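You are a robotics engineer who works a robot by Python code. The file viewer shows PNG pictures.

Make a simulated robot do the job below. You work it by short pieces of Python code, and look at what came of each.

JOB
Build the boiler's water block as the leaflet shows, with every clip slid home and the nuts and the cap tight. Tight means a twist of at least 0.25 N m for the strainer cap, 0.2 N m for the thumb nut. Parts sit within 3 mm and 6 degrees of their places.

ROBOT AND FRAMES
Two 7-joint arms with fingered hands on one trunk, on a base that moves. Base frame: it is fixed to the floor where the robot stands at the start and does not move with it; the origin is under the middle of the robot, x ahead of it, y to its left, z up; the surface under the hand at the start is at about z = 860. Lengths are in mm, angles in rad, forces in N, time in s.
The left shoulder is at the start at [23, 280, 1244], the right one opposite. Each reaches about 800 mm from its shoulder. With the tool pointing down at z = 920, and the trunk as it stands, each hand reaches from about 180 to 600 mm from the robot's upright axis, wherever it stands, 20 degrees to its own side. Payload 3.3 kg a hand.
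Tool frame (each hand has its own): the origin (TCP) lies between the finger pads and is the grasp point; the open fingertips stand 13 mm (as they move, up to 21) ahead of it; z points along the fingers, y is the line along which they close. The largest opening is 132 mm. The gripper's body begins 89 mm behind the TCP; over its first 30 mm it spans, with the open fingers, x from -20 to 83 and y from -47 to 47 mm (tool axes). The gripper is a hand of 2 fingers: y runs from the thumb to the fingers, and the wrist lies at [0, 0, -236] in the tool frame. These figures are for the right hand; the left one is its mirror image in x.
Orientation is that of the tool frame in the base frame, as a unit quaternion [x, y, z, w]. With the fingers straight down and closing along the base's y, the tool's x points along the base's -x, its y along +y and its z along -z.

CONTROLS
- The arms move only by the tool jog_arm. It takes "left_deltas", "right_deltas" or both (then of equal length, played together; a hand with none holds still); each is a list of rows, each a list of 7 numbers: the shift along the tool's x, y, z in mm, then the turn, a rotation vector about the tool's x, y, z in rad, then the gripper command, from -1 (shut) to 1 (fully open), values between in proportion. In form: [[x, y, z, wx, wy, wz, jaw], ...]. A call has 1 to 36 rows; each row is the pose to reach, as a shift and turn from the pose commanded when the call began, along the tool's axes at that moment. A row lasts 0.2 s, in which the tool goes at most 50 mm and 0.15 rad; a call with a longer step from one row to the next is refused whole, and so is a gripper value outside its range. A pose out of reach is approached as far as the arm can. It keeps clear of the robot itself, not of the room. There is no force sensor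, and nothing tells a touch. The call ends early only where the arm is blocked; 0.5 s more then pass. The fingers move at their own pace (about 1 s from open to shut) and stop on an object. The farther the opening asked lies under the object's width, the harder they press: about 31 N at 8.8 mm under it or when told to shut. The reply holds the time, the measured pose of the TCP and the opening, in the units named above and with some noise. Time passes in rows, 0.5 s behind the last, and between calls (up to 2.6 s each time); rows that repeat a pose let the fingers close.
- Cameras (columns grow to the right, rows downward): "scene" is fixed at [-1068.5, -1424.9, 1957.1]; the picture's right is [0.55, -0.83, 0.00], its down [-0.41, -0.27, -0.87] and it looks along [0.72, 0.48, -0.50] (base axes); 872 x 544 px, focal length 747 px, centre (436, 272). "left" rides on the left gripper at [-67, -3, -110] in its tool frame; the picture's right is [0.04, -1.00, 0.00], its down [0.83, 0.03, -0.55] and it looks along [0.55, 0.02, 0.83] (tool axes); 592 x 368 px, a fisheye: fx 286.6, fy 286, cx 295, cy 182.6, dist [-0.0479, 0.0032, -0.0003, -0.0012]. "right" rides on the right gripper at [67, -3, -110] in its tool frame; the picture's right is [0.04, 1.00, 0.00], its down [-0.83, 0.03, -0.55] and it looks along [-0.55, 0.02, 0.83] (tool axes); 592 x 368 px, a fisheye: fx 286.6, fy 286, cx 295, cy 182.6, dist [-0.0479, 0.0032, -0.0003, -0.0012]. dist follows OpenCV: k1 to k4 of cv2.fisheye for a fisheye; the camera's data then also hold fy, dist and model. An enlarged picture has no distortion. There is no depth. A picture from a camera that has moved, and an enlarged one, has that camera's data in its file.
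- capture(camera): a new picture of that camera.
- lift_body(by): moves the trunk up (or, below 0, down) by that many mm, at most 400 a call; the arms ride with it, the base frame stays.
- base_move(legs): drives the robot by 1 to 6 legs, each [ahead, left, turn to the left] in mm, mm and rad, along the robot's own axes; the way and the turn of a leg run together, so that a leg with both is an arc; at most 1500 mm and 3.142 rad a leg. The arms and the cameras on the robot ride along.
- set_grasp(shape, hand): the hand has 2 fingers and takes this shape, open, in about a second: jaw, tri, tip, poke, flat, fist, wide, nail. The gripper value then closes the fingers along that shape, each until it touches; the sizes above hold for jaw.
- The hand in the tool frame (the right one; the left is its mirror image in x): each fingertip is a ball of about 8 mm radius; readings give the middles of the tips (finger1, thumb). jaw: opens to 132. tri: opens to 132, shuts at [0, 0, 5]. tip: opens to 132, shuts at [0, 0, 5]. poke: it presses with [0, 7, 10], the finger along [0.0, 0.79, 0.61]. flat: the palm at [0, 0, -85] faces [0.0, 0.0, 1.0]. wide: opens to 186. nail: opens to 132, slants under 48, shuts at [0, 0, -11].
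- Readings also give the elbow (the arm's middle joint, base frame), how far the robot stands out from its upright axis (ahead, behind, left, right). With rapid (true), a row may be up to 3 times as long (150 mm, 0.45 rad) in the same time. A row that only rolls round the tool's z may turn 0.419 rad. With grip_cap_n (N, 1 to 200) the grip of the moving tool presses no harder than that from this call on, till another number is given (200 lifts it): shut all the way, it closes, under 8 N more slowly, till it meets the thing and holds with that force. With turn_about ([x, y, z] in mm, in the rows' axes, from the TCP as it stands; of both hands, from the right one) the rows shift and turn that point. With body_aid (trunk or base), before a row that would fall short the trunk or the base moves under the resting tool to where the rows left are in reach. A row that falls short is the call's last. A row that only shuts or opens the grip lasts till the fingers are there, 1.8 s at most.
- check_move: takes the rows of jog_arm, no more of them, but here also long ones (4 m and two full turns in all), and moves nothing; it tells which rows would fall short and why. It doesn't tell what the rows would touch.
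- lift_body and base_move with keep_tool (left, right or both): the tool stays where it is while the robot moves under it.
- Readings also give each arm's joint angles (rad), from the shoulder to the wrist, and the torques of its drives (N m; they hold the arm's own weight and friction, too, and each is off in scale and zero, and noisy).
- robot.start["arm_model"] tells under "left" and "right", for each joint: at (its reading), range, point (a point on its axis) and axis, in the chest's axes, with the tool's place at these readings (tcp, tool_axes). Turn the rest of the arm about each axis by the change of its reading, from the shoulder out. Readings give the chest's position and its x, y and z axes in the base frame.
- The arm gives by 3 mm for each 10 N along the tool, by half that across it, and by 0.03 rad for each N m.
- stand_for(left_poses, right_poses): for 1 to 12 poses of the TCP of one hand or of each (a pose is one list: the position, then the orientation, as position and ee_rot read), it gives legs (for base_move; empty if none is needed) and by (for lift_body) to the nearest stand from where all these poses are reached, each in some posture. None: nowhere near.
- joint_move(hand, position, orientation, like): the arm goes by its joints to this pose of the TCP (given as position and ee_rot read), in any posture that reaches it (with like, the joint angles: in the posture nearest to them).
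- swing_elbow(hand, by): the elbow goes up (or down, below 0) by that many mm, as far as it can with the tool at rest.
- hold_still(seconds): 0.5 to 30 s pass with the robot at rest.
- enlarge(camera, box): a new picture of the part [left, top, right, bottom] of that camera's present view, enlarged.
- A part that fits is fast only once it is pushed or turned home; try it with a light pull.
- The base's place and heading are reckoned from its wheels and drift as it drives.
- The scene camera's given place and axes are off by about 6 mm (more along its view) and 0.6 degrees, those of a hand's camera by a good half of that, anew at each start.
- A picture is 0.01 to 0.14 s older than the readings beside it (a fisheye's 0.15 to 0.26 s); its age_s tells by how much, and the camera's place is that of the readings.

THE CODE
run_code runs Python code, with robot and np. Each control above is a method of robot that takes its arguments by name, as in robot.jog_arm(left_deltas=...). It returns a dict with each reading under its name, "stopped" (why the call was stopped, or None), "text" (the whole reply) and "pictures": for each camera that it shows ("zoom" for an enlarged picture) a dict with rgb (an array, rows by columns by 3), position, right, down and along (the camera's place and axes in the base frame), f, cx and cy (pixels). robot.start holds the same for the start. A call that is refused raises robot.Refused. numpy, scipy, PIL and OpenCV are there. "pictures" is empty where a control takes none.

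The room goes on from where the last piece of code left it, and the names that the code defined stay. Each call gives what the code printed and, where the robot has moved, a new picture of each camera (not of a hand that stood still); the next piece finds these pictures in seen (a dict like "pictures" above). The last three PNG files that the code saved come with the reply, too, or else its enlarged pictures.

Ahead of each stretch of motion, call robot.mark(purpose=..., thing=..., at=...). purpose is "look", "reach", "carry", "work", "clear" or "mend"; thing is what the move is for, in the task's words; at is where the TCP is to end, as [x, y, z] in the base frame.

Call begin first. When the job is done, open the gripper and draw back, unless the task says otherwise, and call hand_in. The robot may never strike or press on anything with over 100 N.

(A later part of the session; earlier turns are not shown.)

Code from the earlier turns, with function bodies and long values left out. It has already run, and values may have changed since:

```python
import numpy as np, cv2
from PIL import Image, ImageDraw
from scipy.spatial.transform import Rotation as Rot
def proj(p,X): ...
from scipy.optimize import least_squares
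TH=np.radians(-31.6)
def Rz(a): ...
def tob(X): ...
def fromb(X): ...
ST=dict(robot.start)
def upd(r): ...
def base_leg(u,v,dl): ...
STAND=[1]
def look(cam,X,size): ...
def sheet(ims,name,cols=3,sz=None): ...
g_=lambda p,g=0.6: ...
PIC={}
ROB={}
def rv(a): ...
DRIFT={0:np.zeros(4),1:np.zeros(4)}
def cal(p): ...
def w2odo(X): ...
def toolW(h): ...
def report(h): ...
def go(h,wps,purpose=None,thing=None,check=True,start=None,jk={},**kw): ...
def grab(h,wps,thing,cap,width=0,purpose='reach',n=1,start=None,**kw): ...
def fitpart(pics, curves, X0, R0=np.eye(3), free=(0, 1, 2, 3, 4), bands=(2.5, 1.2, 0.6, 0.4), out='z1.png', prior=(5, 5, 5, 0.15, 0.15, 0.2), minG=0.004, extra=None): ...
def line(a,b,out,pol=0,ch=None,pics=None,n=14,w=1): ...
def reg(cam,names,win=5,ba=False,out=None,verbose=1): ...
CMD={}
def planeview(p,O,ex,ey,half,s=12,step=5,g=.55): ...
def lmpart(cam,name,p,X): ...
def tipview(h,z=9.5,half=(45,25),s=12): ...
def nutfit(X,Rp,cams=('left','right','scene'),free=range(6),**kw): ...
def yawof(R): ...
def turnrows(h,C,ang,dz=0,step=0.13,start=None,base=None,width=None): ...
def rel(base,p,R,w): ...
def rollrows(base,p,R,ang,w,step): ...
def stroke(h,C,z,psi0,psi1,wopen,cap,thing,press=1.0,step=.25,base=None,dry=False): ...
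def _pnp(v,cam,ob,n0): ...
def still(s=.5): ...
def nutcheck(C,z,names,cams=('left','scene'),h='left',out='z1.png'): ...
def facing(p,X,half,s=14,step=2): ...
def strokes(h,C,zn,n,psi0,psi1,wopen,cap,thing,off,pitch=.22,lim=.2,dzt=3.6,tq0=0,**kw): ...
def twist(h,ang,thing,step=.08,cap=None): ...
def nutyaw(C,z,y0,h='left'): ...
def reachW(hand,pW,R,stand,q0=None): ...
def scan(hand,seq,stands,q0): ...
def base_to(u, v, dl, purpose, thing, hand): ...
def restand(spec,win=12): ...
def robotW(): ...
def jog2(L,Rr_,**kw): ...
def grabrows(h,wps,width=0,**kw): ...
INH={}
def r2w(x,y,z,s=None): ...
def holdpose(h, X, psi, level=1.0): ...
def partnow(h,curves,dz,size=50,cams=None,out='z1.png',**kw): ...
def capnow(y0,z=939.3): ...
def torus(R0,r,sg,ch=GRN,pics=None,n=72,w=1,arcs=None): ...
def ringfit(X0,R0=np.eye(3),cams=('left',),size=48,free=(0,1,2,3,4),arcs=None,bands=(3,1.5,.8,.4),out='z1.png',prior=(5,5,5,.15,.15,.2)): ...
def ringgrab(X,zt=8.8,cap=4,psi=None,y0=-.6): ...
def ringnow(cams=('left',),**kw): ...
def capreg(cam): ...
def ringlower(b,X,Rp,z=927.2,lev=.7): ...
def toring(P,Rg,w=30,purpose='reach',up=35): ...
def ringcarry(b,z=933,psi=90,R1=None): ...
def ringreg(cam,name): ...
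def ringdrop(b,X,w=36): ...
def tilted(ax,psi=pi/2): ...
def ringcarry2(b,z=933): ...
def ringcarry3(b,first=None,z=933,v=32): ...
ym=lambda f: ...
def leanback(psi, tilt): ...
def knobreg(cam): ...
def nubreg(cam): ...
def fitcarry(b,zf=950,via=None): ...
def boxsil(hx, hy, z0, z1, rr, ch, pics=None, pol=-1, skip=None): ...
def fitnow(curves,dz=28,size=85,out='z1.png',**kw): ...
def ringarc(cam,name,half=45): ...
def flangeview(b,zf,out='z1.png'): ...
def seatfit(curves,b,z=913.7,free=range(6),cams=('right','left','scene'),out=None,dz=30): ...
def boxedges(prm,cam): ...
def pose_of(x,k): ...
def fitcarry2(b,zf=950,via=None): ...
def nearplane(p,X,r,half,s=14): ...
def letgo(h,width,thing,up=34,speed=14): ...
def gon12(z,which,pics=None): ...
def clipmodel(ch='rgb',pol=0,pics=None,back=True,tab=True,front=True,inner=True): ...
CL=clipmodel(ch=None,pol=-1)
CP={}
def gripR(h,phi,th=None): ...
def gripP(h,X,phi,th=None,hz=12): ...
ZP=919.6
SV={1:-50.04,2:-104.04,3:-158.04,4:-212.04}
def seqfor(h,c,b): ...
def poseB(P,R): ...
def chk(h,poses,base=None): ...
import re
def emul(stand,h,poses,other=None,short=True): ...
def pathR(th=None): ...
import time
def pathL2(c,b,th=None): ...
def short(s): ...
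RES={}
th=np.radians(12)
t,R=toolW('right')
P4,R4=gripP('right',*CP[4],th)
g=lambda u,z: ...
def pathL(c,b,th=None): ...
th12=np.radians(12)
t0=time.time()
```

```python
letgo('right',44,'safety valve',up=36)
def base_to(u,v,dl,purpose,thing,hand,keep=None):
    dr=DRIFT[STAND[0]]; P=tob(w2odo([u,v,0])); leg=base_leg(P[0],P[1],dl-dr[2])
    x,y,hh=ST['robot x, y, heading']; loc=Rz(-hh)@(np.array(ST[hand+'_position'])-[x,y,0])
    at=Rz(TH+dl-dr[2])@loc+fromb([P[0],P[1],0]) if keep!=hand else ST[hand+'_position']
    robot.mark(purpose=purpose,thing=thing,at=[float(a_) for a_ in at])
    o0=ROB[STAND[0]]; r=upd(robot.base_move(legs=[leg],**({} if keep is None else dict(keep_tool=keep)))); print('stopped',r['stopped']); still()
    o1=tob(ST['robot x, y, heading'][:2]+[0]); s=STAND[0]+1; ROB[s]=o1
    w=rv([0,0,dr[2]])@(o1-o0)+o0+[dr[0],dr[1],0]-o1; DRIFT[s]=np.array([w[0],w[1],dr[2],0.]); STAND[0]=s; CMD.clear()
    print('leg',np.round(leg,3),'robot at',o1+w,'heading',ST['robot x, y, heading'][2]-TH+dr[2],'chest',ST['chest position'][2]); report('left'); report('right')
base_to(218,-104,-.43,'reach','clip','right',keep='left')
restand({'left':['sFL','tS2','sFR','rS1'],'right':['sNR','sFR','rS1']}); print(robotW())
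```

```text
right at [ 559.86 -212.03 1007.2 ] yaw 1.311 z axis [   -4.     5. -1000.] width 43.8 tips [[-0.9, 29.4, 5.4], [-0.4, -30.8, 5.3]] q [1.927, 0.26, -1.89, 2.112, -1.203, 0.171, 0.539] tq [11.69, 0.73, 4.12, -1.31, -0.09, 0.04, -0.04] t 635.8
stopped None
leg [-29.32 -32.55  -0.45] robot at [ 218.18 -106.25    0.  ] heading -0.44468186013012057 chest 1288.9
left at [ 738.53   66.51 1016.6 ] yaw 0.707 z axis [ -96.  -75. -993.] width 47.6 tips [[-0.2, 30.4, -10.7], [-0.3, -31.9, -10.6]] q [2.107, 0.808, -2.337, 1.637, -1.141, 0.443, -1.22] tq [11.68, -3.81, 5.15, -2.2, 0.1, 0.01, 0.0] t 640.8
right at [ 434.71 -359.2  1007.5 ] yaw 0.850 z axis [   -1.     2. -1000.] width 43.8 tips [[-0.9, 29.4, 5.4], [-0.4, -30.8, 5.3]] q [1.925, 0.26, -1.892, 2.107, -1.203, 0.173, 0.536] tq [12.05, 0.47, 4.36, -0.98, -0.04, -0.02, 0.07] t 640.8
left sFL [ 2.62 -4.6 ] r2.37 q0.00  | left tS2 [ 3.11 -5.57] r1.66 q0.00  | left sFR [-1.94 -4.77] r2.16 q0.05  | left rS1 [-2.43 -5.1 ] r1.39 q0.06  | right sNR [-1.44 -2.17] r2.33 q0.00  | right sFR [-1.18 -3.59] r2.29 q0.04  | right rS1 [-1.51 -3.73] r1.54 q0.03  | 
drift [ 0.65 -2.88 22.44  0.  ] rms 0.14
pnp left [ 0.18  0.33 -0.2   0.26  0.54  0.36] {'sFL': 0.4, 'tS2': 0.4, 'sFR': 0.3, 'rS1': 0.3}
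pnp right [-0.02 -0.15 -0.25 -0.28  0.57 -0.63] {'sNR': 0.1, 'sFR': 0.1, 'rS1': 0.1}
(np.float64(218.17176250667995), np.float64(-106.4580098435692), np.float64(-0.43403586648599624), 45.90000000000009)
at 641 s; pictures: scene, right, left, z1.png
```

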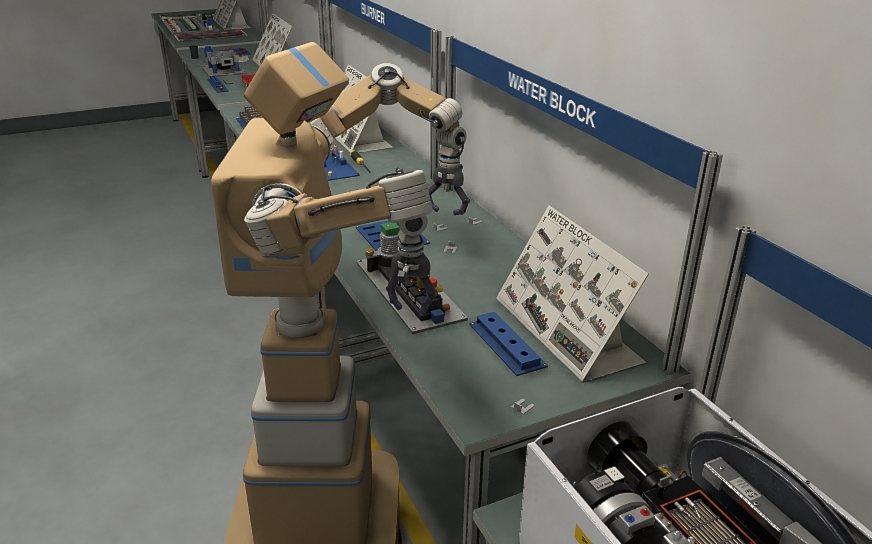

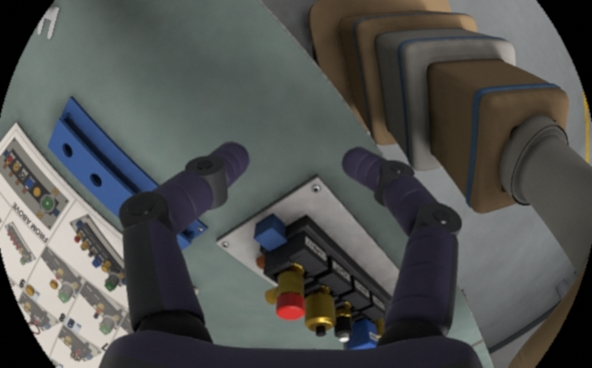

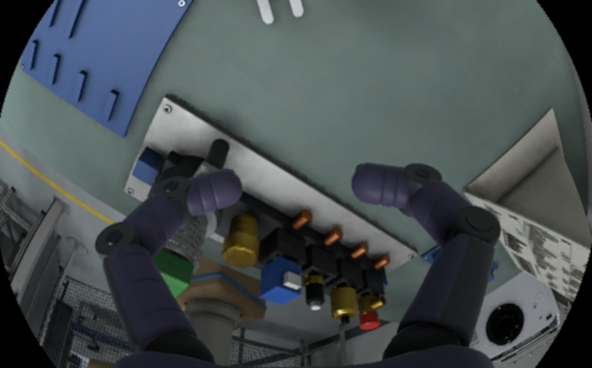

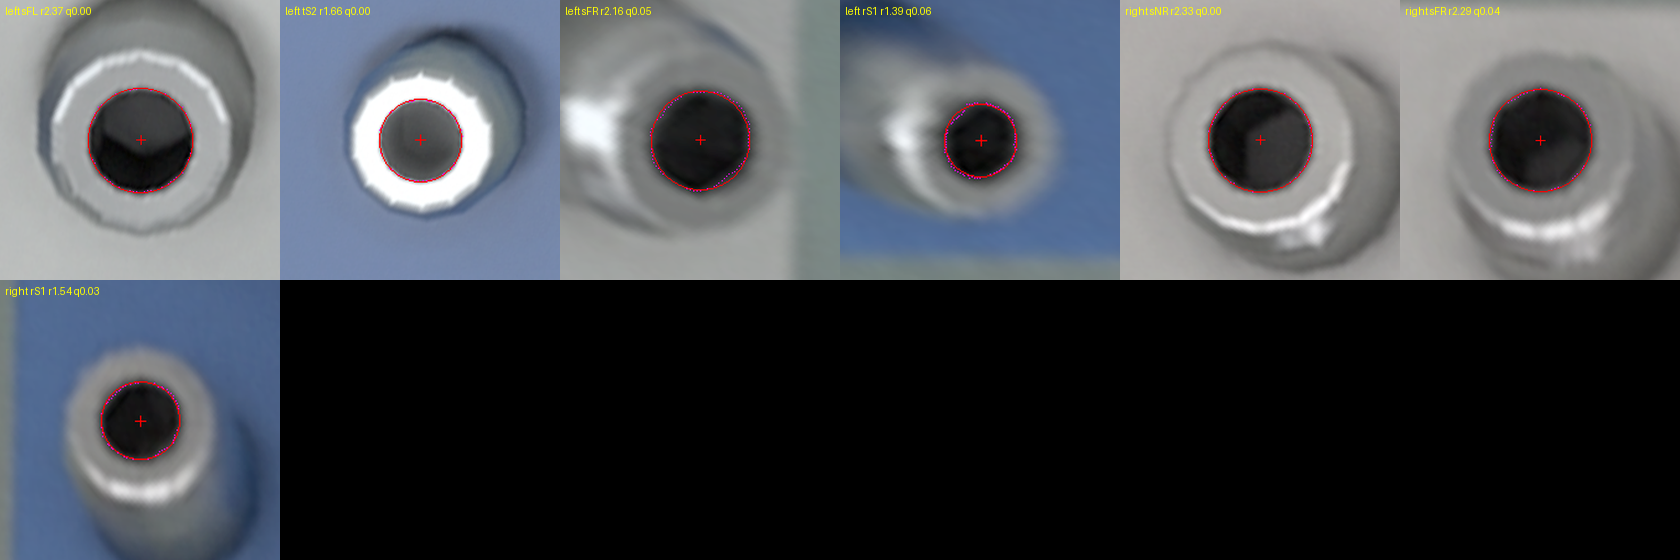

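```python
p=look('right',[545,-212,920],75); PIC[('Q','b4')]=p; print(cal(p)['position'])
p3=look('right',[545,-158,920],70); PIC[('Q','b3')]=p3
sheet([g_(cal(p),.45),g_(cal(p3),.45)],'z1.png',2)
sheet([planeview(p,[555,-233.64,917],[1,0,0],[0,0,1],(34,14),s=14,step=2,g=.4),planeview(p,[525.5,-212,917],[0,-1,0],[0,0,1],(34,14),s=14,step=2,g=.4),planeview(p,[545.2,-212,917],[0,-1,0],[0,0,1],(34,14),s=14,step=2,g=.4),planeview(look('scene',[555,-233,917],40),[555,-233.64,917],[1,0,0],[0,0,1],(34,14),s=14,step=2,g=.4)],'z2.png',2)
```

```text
[ 396.36 -410.14 1118.85]
at 641 s; pictures: z1.png, z2.png
```

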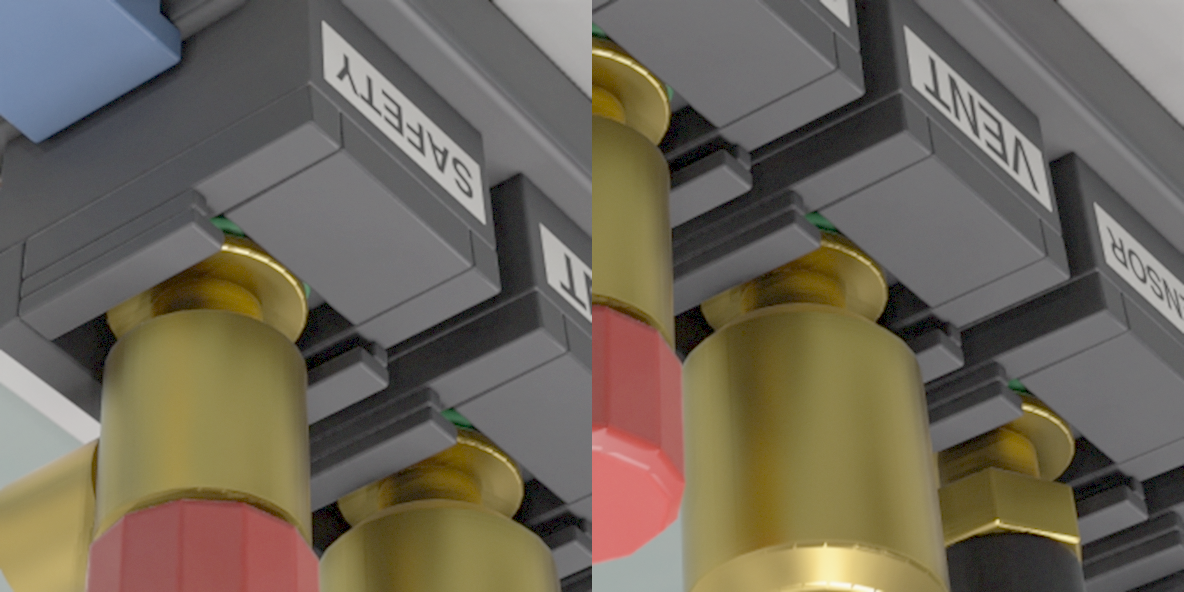

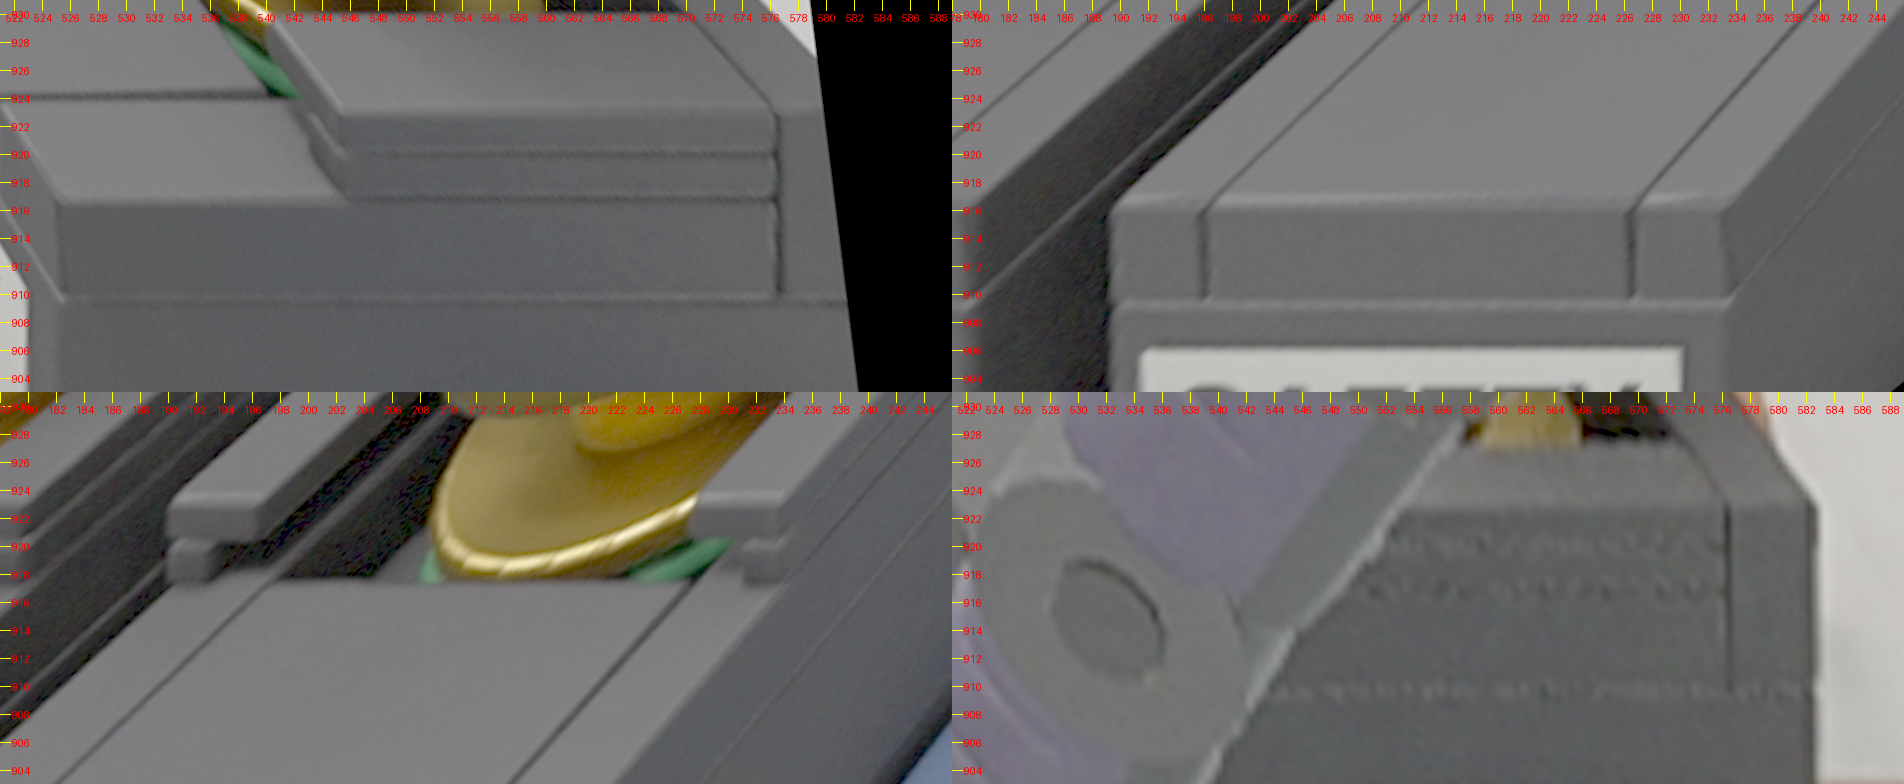

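```python
ZP=918.95; h='right'
P4,R4=gripP('right',*CP[4],th12); t,R=toolW(h)
go(h,[(P4+[-4,10,75],R4,34,42),(P4+[0,0,24],None,None,18)],'reach','clip',blend=25); still()
def clipreg(cam,c,add=True,out='z1.png',model=None):
    X0,phi=CP[c]; p=look(cam,X0+Rz(phi)@[18,0,3],70)
    X,Rc=fitpart([p],model or CL,X0,Rz(phi),free=(0,1,2,5),bands=(3,2,1,.5),out=out,prior=(5,5,1.5,.1,.1,.1)); return X,np.arctan2(Rc[1,0],Rc[0,0]),p
t,R=toolW(h); print(t,R[:,2])
X,phi,p=clipreg('right',4); tipview(h,z=6).save('z2.png')
```

```text
13 rows; aim [ 572.22 -649.22  901.6 ]
right at [ 570.27 -650.46  901.4 ] yaw 0.369 z axis [ 193.   78. -978.] width 33.8 tips [[-0.6, 25.6, 5.3], [0.6, -24.6, 4.9]] q [1.557, 0.436, -2.192, 0.766, -0.862, 0.489, -0.257] tq [17.15, 0.22, 2.72, -1.95, 0.25, 0.03, 0.0] t 644.8
[ 570.32 -651.01  901.32] [ 0.19  0.08 -0.98]
part at [ 572.78 -649.76  859.65] axis [   0.    0. 1000.] yaw 0.365 sd [0.11 0.06 0.14 1.54] n 96 med res 0.34
at 645 s; pictures: scene, right, z1.png, z2.png
```

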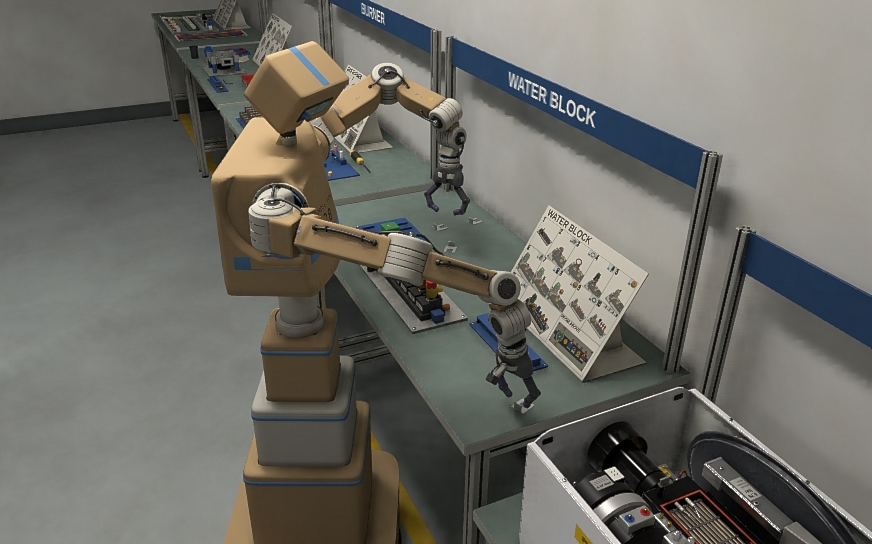

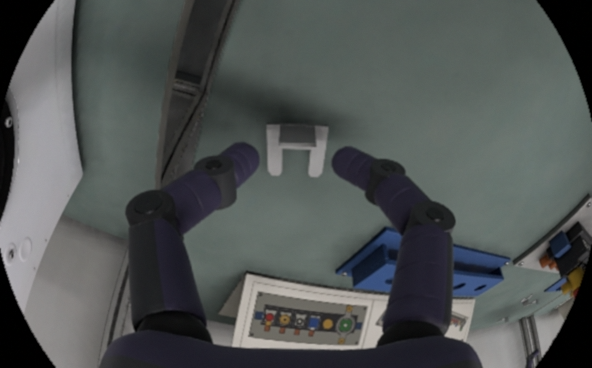

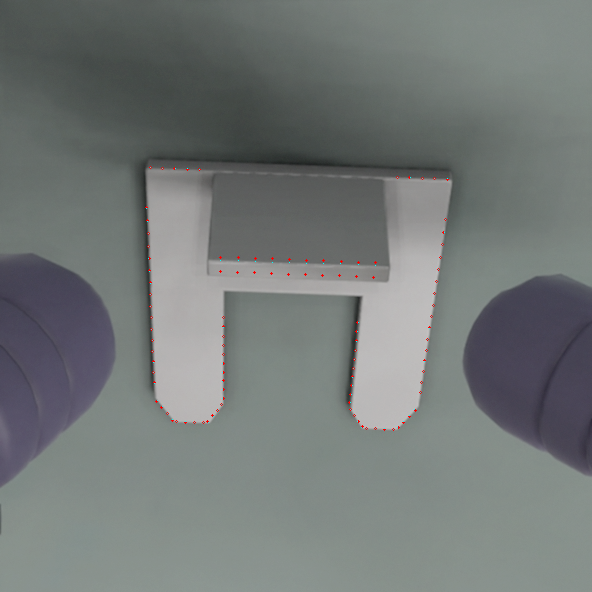

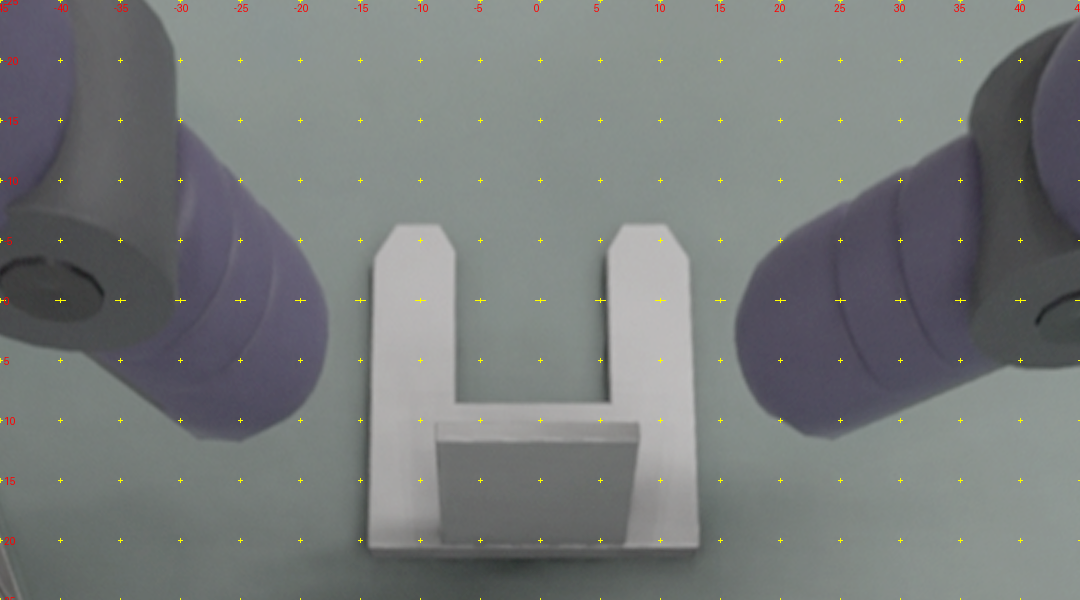

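```python
Pg,Rg=gripP(h,X,phi,th12); Pg=Pg-Rg@[.4,-.4,0]
grab(h,[(Pg,Rg,30,11)],'clip',15); still()
t,R=toolW(h); print(t)
CL=[c for c in clipmodel(ch=None,pol=-1,tab=False)]+[line([2.2,-10,16.5],[2.2,10,16.5],[1,0,0],0,None),line([.2,-10,16.5],[.2,10,16.5],[-1,0,0],-1,None)]
def clipfit(h,X0,R0_,cams=None,free=range(6),bands=(2,1,.5),out='z1.png',model=None,size=60,**kw):
    pics=[look(c,X0+R0_@[18,0,3],size if c!='scene' else 40) for c in (cams or (h,'scene'))]
    X,Rc=fitpart(pics,model or CL,X0,R0_,free=free,bands=bands,out=out,**kw); t,R=toolW(h); INH[h]=(R.T@(X-t),R.T@Rc)
    e=Rot.from_matrix(Rc).as_euler('ZYX'); print('yaw %.3f pitch(down+) %.3f roll %.3f'%tuple(e),'tips',X+Rc@[41.5,13,0],X+Rc@[41.5,-13,0],'in hand',INH[h][0]); return X,Rc
X,Rc=clipfit(h,X,Rz(phi),cams=('right',))
sheet([tipview(h,z=8),look('scene',X+[10,0,15],50)],'z2.png',2,sz=544)
```

```text
6 rows; aim [ 572.96 -649.26  877.61]
right at [ 573.66 -649.81  875.8 ] yaw 0.359 z axis [ 197.   64. -978.] width 18.8 tips [[0.4, 18.0, 5.8], [-0.1, -16.8, 4.2]] q [1.487, 0.387, -2.206, 0.675, -0.815, 0.499, -0.25] tq [16.78, 0.13, 2.34, -2.3, 0.23, -0.07, 0.05] t 647.5
[ 573.9  -649.24  877.03]
part at [ 573.59 -650.71  861.4 ] axis [-52.  43. 998.] yaw 0.388 sd [0.18 0.12 0.17 4.15 2.13 4.03] n 77 med res 0.29
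yaw 0.388 pitch(down+) -0.032 roll -0.059 tips [ 607.11 -623.01  861.95] [ 616.87 -647.06  863.49] in hand [ 4.03 -1.14 15.14]
at 648 s; pictures: scene, right, z1.png, z2.png
```

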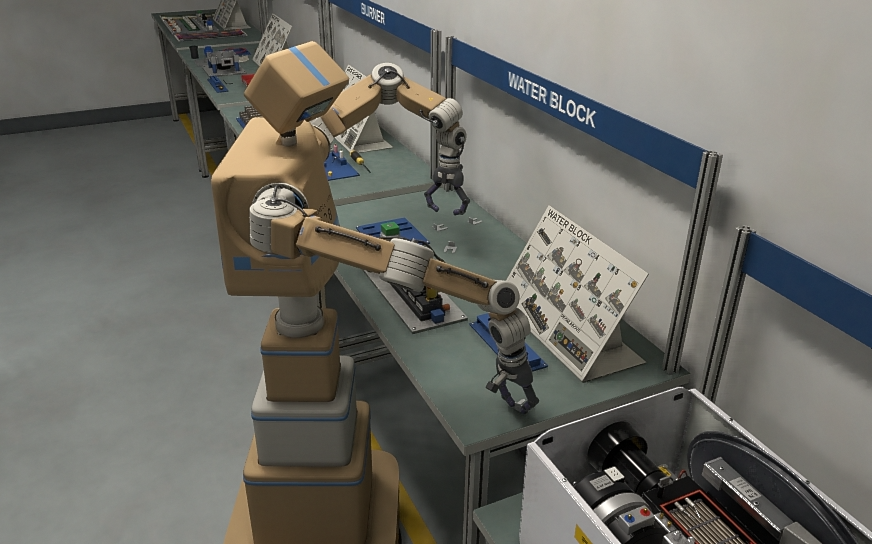

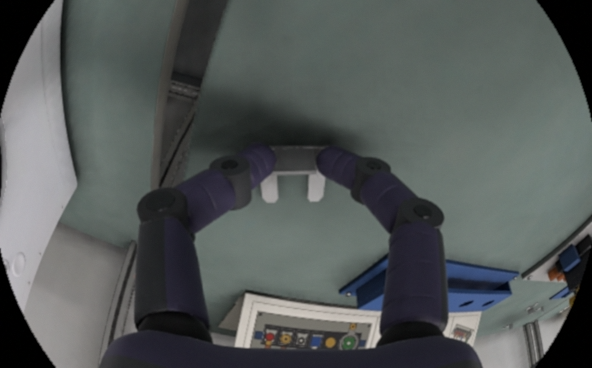

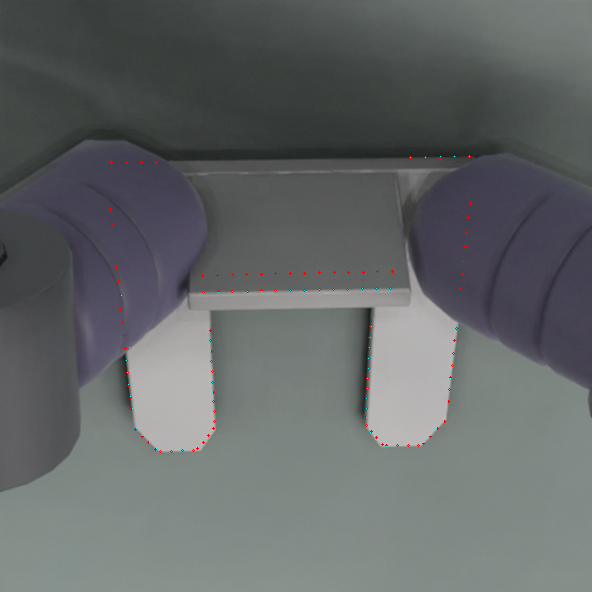

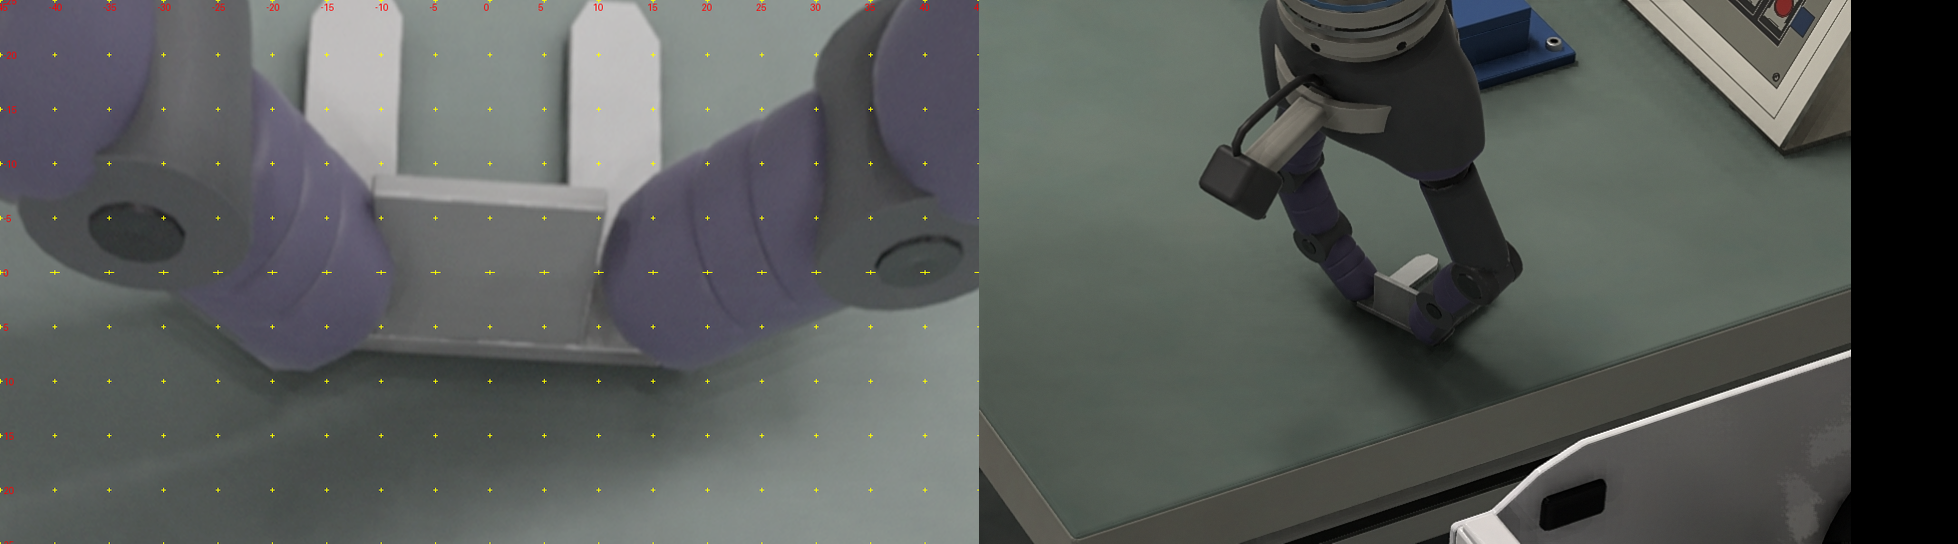

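```python
t,R=toolW(h)
go(h,[(t+[0,0,3],None,None,1.5),(t+[0,0,22],None,None,8)],'carry','clip',blend=1); still()
t,R=toolW(h); X=t+R@np.array([2.5,0,17.3]); 
CLH=[]
for s in(1,-1):
    for a,b,o,n in(([24,17.9*s,0],[37,17.9*s,0],[0,s,0],10),([24,8.6*s,0],[38,8.6*s,0],[0,-s,0],10),([41.5,10.9*s,0],[41.5,15.4*s,0],[1,0,0],6),([37.3,17.9*s,0],[41.5,15.4*s,0],[.5,.86*s,0],5),([37.6,8.6*s,0],[41.5,10.9*s,0],[.5,-.86*s,0],5)):
        CLH.append(line(a,b,o,-1,None,None,n))
TABH=[line([2.2,-10,16.5],[2.2,10,16.5],[1,0,0],0,None),line([.2,-10,16.5],[.2,10,16.5],[-1,0,0],-1,None),line([0,-8,-2],[0,8,-2],[-1,0,0],0,None)]
sheet([tipview(h,z=8),look('scene',X+[10,0,15],50)],'z2.png',2,sz=500)
look('right',X+[15,5,5],60); Image.fromarray(look('right',X+[15,5,5],60)['rgb']).save('z1.png')
```

```text
7 rows; aim [ 573.9  -649.24  899.03]
right at [ 573.75 -649.4   898.5 ] yaw 0.359 z axis [ 197.   64. -978.] width 18.9 tips [[0.4, 18.0, 5.8], [-0.1, -16.8, 4.2]] q [1.552, 0.428, -2.178, 0.766, -0.866, 0.466, -0.248] tq [17.0, 0.0, 2.59, -2.77, 0.21, 0.07, 0.02] t 649.7
at 650 s; pictures: scene, right, z2.png, z1.png
```

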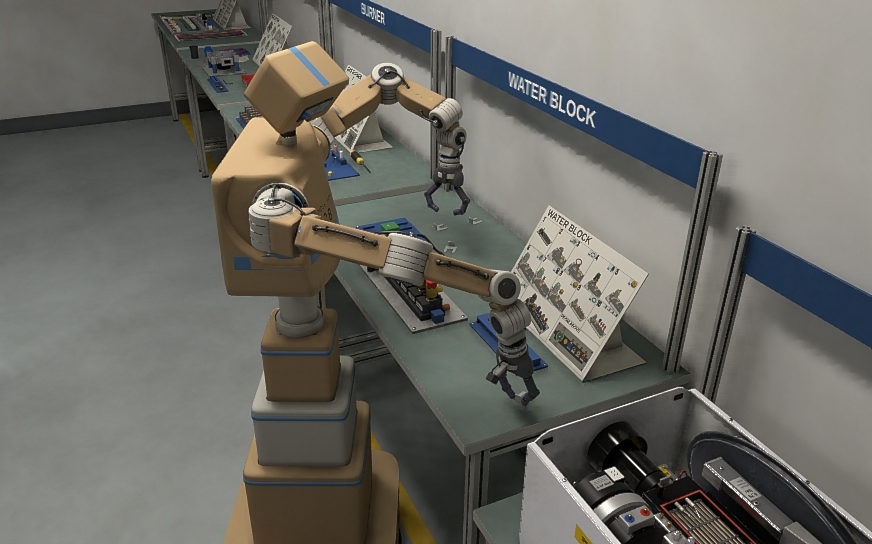

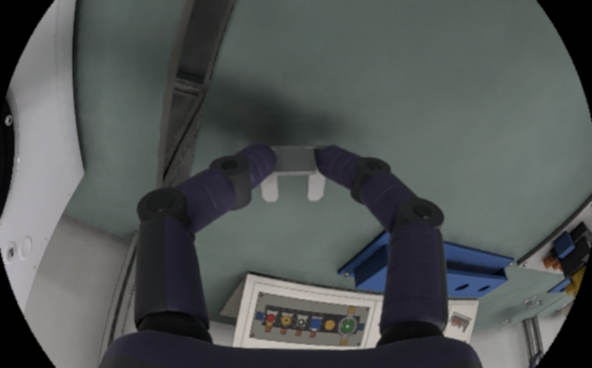

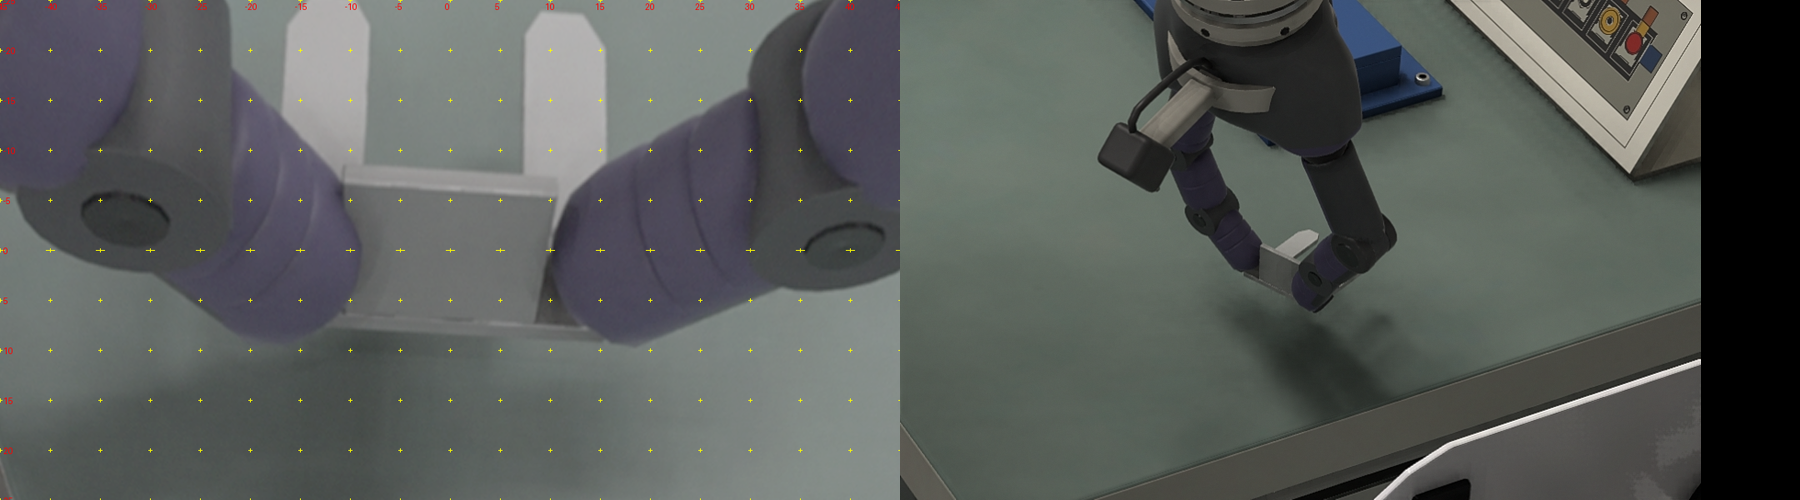

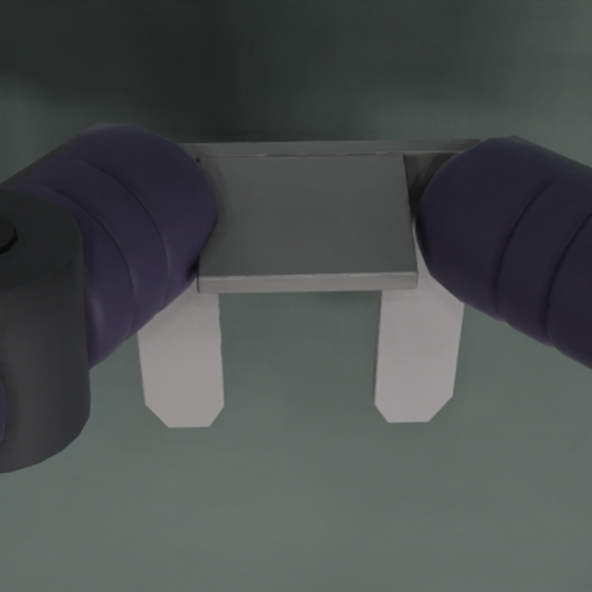

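```python
CLH=[]
for s in(1,-1):
    for a,b,o,n in(([27,17.9*s,0],[37,17.9*s,0],[0,s,0],10),([26,8.6*s,0],[38,8.6*s,0],[0,-s,0],10),([41.5,10.9*s,0],[41.5,15.4*s,0],[1,0,0],6),([37.3,17.9*s,0],[41.5,15.4*s,0],[.5,.86*s,0],5),([37.6,8.6*s,0],[41.5,10.9*s,0],[.5,-.86*s,0],5)):
        CLH.append(line(a,b,o,-1,None,[0],n))
TABH=[line([2.2,-10,16.5],[2.2,10,16.5],[1,0,0],0,None,[0]),line([.2,-10,16.5],[.2,10,16.5],[-1,0,0],-1,None,[0]),line([0,-9,-2],[0,12,-2],[-1,0,0],-1,None,[0]),line([0,-7,0],[0,12,0],[-1,0,0],0,None,[0])]
t,R=toolW(h); X=t+R@np.array([3.5,-1,17]); Rc=Rz(.39)
pp=look('right',X+Rc@[18,0,3],60); pc=cal(pp)
im=g_(pc,.6); d=ImageDraw.Draw(im)
for c in CLH+TABH:
    for u in proj(pc,X+c['pts']@Rc.T): d.ellipse([u[0]-1,u[1]-1,u[0]+1,u[1]+1],fill=(255,0,0))
im.save('z1.png')
```

```text
at 650 s; pictures: z1.png
```

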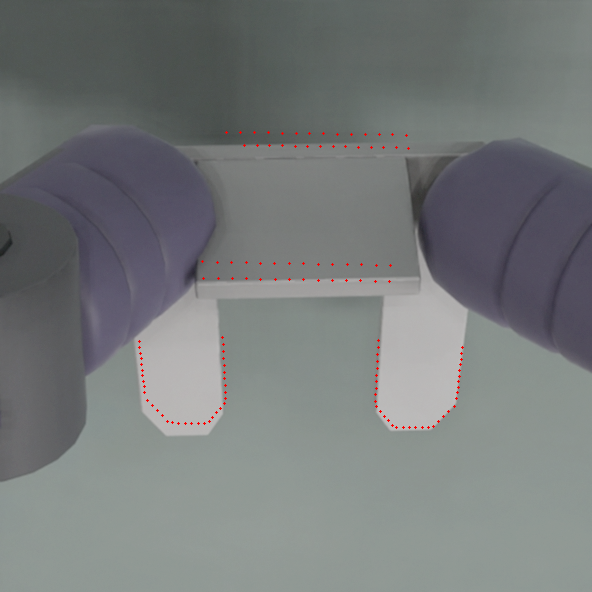

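```python
def pnp_pts(pc,pts,pix,X0,R0_):
    pts=np.array(pts,float); pix=np.array(pix,float)
    f=lambda x:(proj(pc,X0+x[:3]+pts@(rv(x[3:])@R0_).T)-pix).ravel()
    s=least_squares(f,np.zeros(6),x_scale=[1,1,1,.03,.03,.03]); print('res',s.fun.reshape(-1,2).round(1).tolist()); return X0+s.x[:3],rv(s.x[3:])@R0_
X,Rc=pnp_pts(pc,[[.2,-10,16.5],[.2,10,16.5],[2.2,-10,16.5],[2.2,10,16.5],[.2,10,0],[41.5,-15.4,0],[41.5,-10.9,0],[41.5,10.9,0],[41.5,15.4,0]],[(197,281),(420,277),(197,297),(420,293),(406,157),(166,435),(209,434),(391,430),(433,429)],X,Rc)
print(X,Rot.from_matrix(Rc).as_euler('ZYX'))
TABH=[line([2.2,-10,16.5],[2.2,10,16.5],[1,0,0],0,None,[0]),line([.2,-10,16.5],[.2,10,16.5],[-1,0,0],-1,None,[0]),line([0,-9,-2],[0,12,-2],[-1,0,0],0,None,[0]),line([0,-7,0],[0,12,0],[-1,0,0],0,None,[0]),
      line([.2,10,1],[.2,10,16],[0,1,0],0,None,[0],8),line([.2,10,16.5],[2.2,10,16.5],[0,1,0],0,None,[0],3),line([.2,-10,16.5],[2.2,-10,16.5],[0,-1,0],0,None,[0],3)]
X,Rc=clipfit(h,X,Rc,cams=('right',),model=CLH+TABH,bands=(.7,.4))
```

```text
res [[-0.8, 0.1], [1.0, -0.1], [0.2, -0.0], [-0.4, -0.2], [-0.1, 0.4], [2.0, -0.1], [-2.3, 0.0], [2.1, -0.1], [-1.7, 0.1]]
[ 573.83 -649.98  883.73] [ 0.38  0.02 -0.06]
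part at [ 573.26 -650.37  884.48] axis [ -4.  62. 998.] yaw 0.385 sd [0.1  0.05 0.12 1.68 1.17 1.15] n 139 med res 0.45
yaw 0.385 pitch(down+) 0.019 roll -0.059 tips [ 606.84 -622.78  882.92] [ 616.61 -646.82  884.45] in hand [ 3.57 -0.99 14.59]
at 650 s; pictures: z1.png
```

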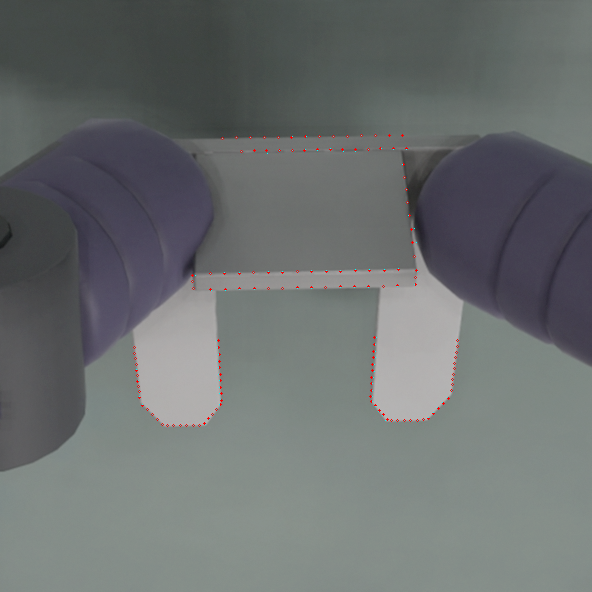

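```python
def clippose(h,X,pitch=0.03,yaw=0.,roll=0.):
    Rc=Rot.from_euler('ZYX',[yaw,pitch,roll]).as_matrix(); R=Rc@INH[h][1].T; return np.array(X,float)-R@INH[h][0],R
P,Rg=clippose(h,[499,SV[4],ZP+7]); print(P,Rg[:,2])
t,R=toolW(h)
go(h,[(t+[-4,25,38],None,None,25),([545,-420,962],None,None,42),([P[0]+1,-265,P[2]+12],Rg,None,42),(P+[0,-10,2],None,None,24),(P,None,None,10)],'carry','clip',blend=[25,60,20,5]); still()
reg('right',['sNR','sFR'])
t,R=toolW(h); X,Rc=clipfit(h,t+R@INH[h][0],R@INH[h][1],cams=('right',),model=CLH+TABH,bands=(1,.7,.4))
sheet([g_(cal(look('right',[540,-212,920],80)),.5),look('scene',[530,-212,930],50)],'z2.png',2)
```

```text
[ 499.67 -211.82  940.99] [ 0.2   0.04 -0.98]
16 rows; aim [ 499.67 -211.82  940.99]
right at [ 499.91 -213.07  941.5 ] yaw -0.026 z axis [ 195.   54. -979.] width 0.0 tips [[-0.8, 4.1, 5.5], [0.0, -5.7, 3.9]] q [1.656, -0.178, -1.848, 1.784, -1.206, -0.183, 1.546] tq [11.41, 0.8, 4.58, -0.78, 0.14, -0.19, -0.01] t 654.5
sNR [ 0.79 -0.13] r2.40 q0.00  | sFR [ 0.99 -0.13] r2.32 q0.04  | 
pnp right [-0.63  0.08 -0.1   0.11  0.48 -0.08] {'sNR': 0.0, 'sFR': 0.0}
toolW [ 500.99 -213.14  942.76] z [ 196.   52. -979.] read [ 500.04 -213.1   941.5 ]
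part at [ 494.7  -214.08  933.92] axis [ 66.  95. 993.] yaw 0.018 sd [0.21 0.17 0.23 9.13 6.94 6.2 ] n 43 med res 0.89
yaw 0.018 pitch(down+) 0.068 roll -0.094 tips [ 535.78 -200.39  929.89] [ 536.41 -226.27  932.32] in hand [ 7.84 -1.6   7.38]
at 655 s; pictures: scene, right, z1.png, z2.png
```

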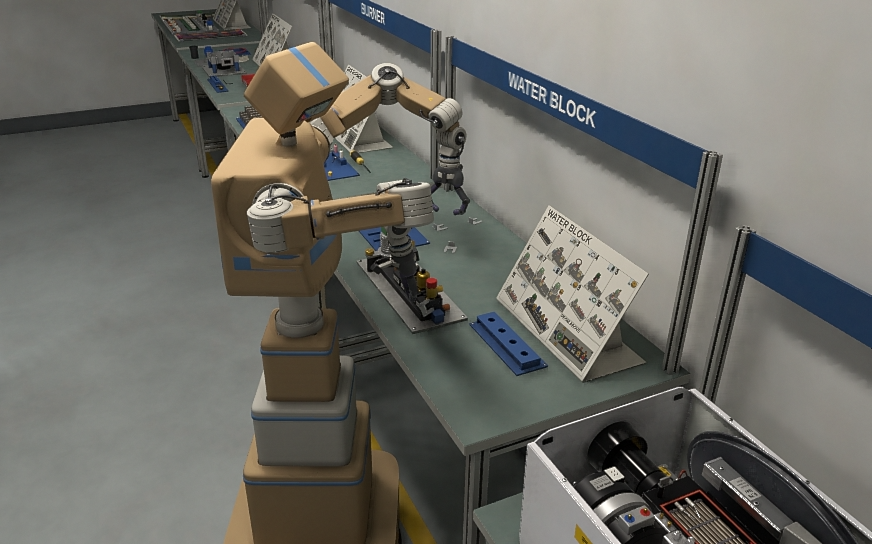

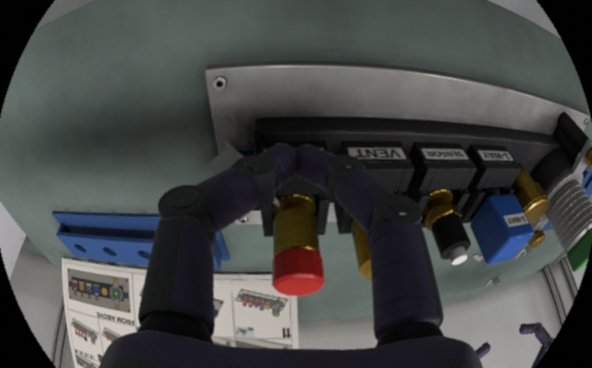

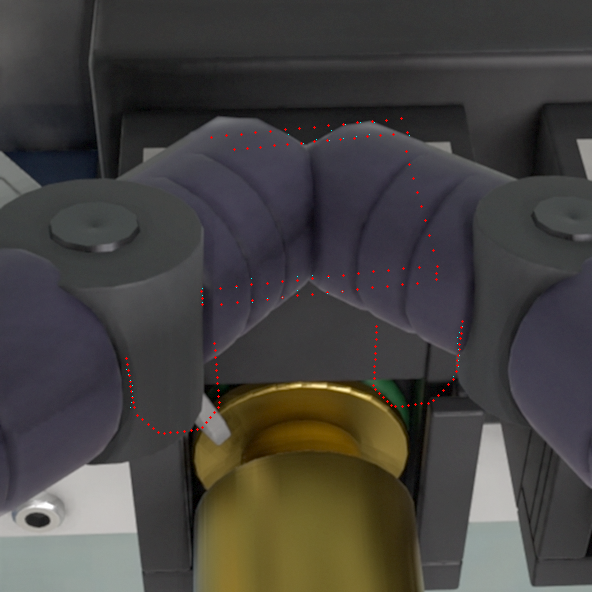

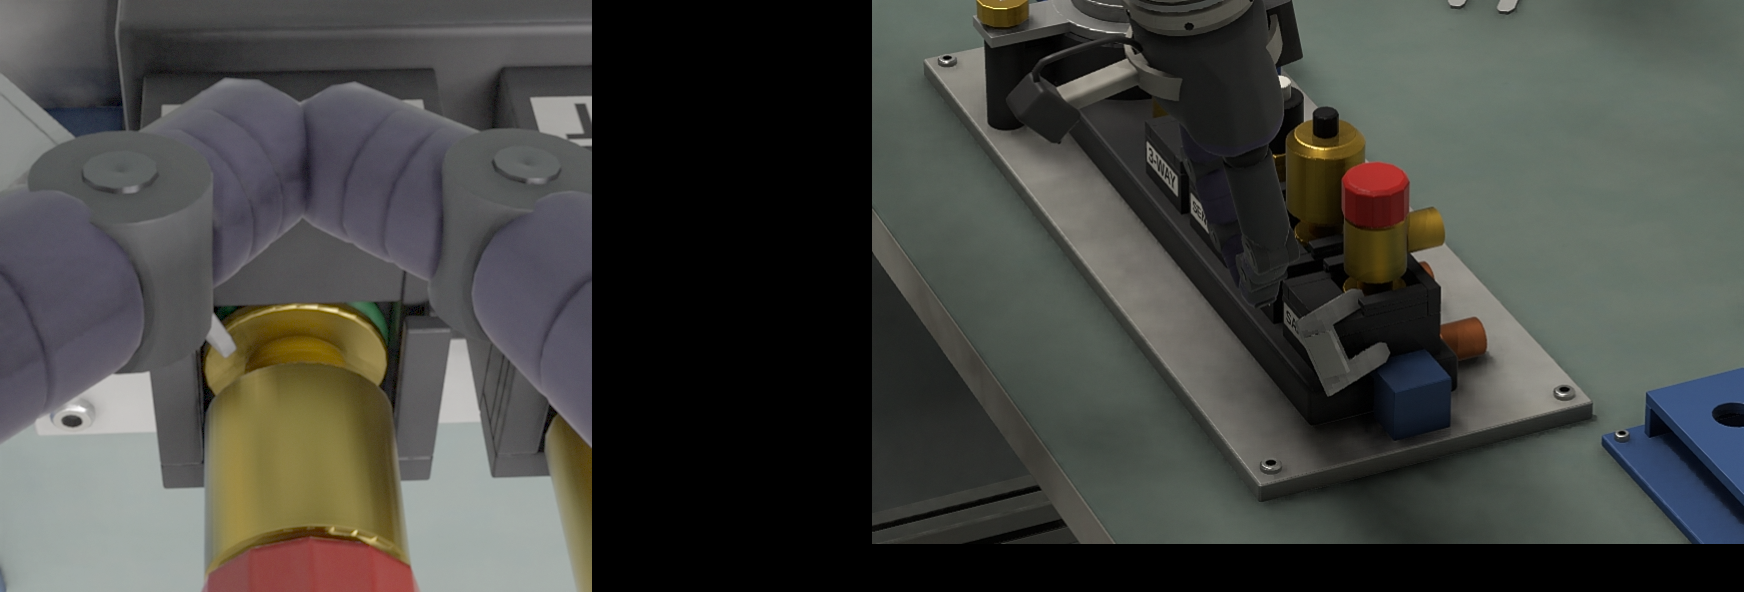

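```python
a=look('scene',[525,-240,925],30); b=look('right',[525,-245,925],70); c=look('left',[530,-235,925],110)
PIC['lostS']=a; PIC['lostR']=b; PIC['lostL']=c
g_(cal(a),.6).resize((1744,1088),Image.LANCZOS).crop((500,200,1300,900)).save('z1.png')
sheet([g_(cal(b),.6),g_(cal(c),.6)],'z2.png',2)
```

```text
at 655 s; pictures: z1.png, z2.png
```

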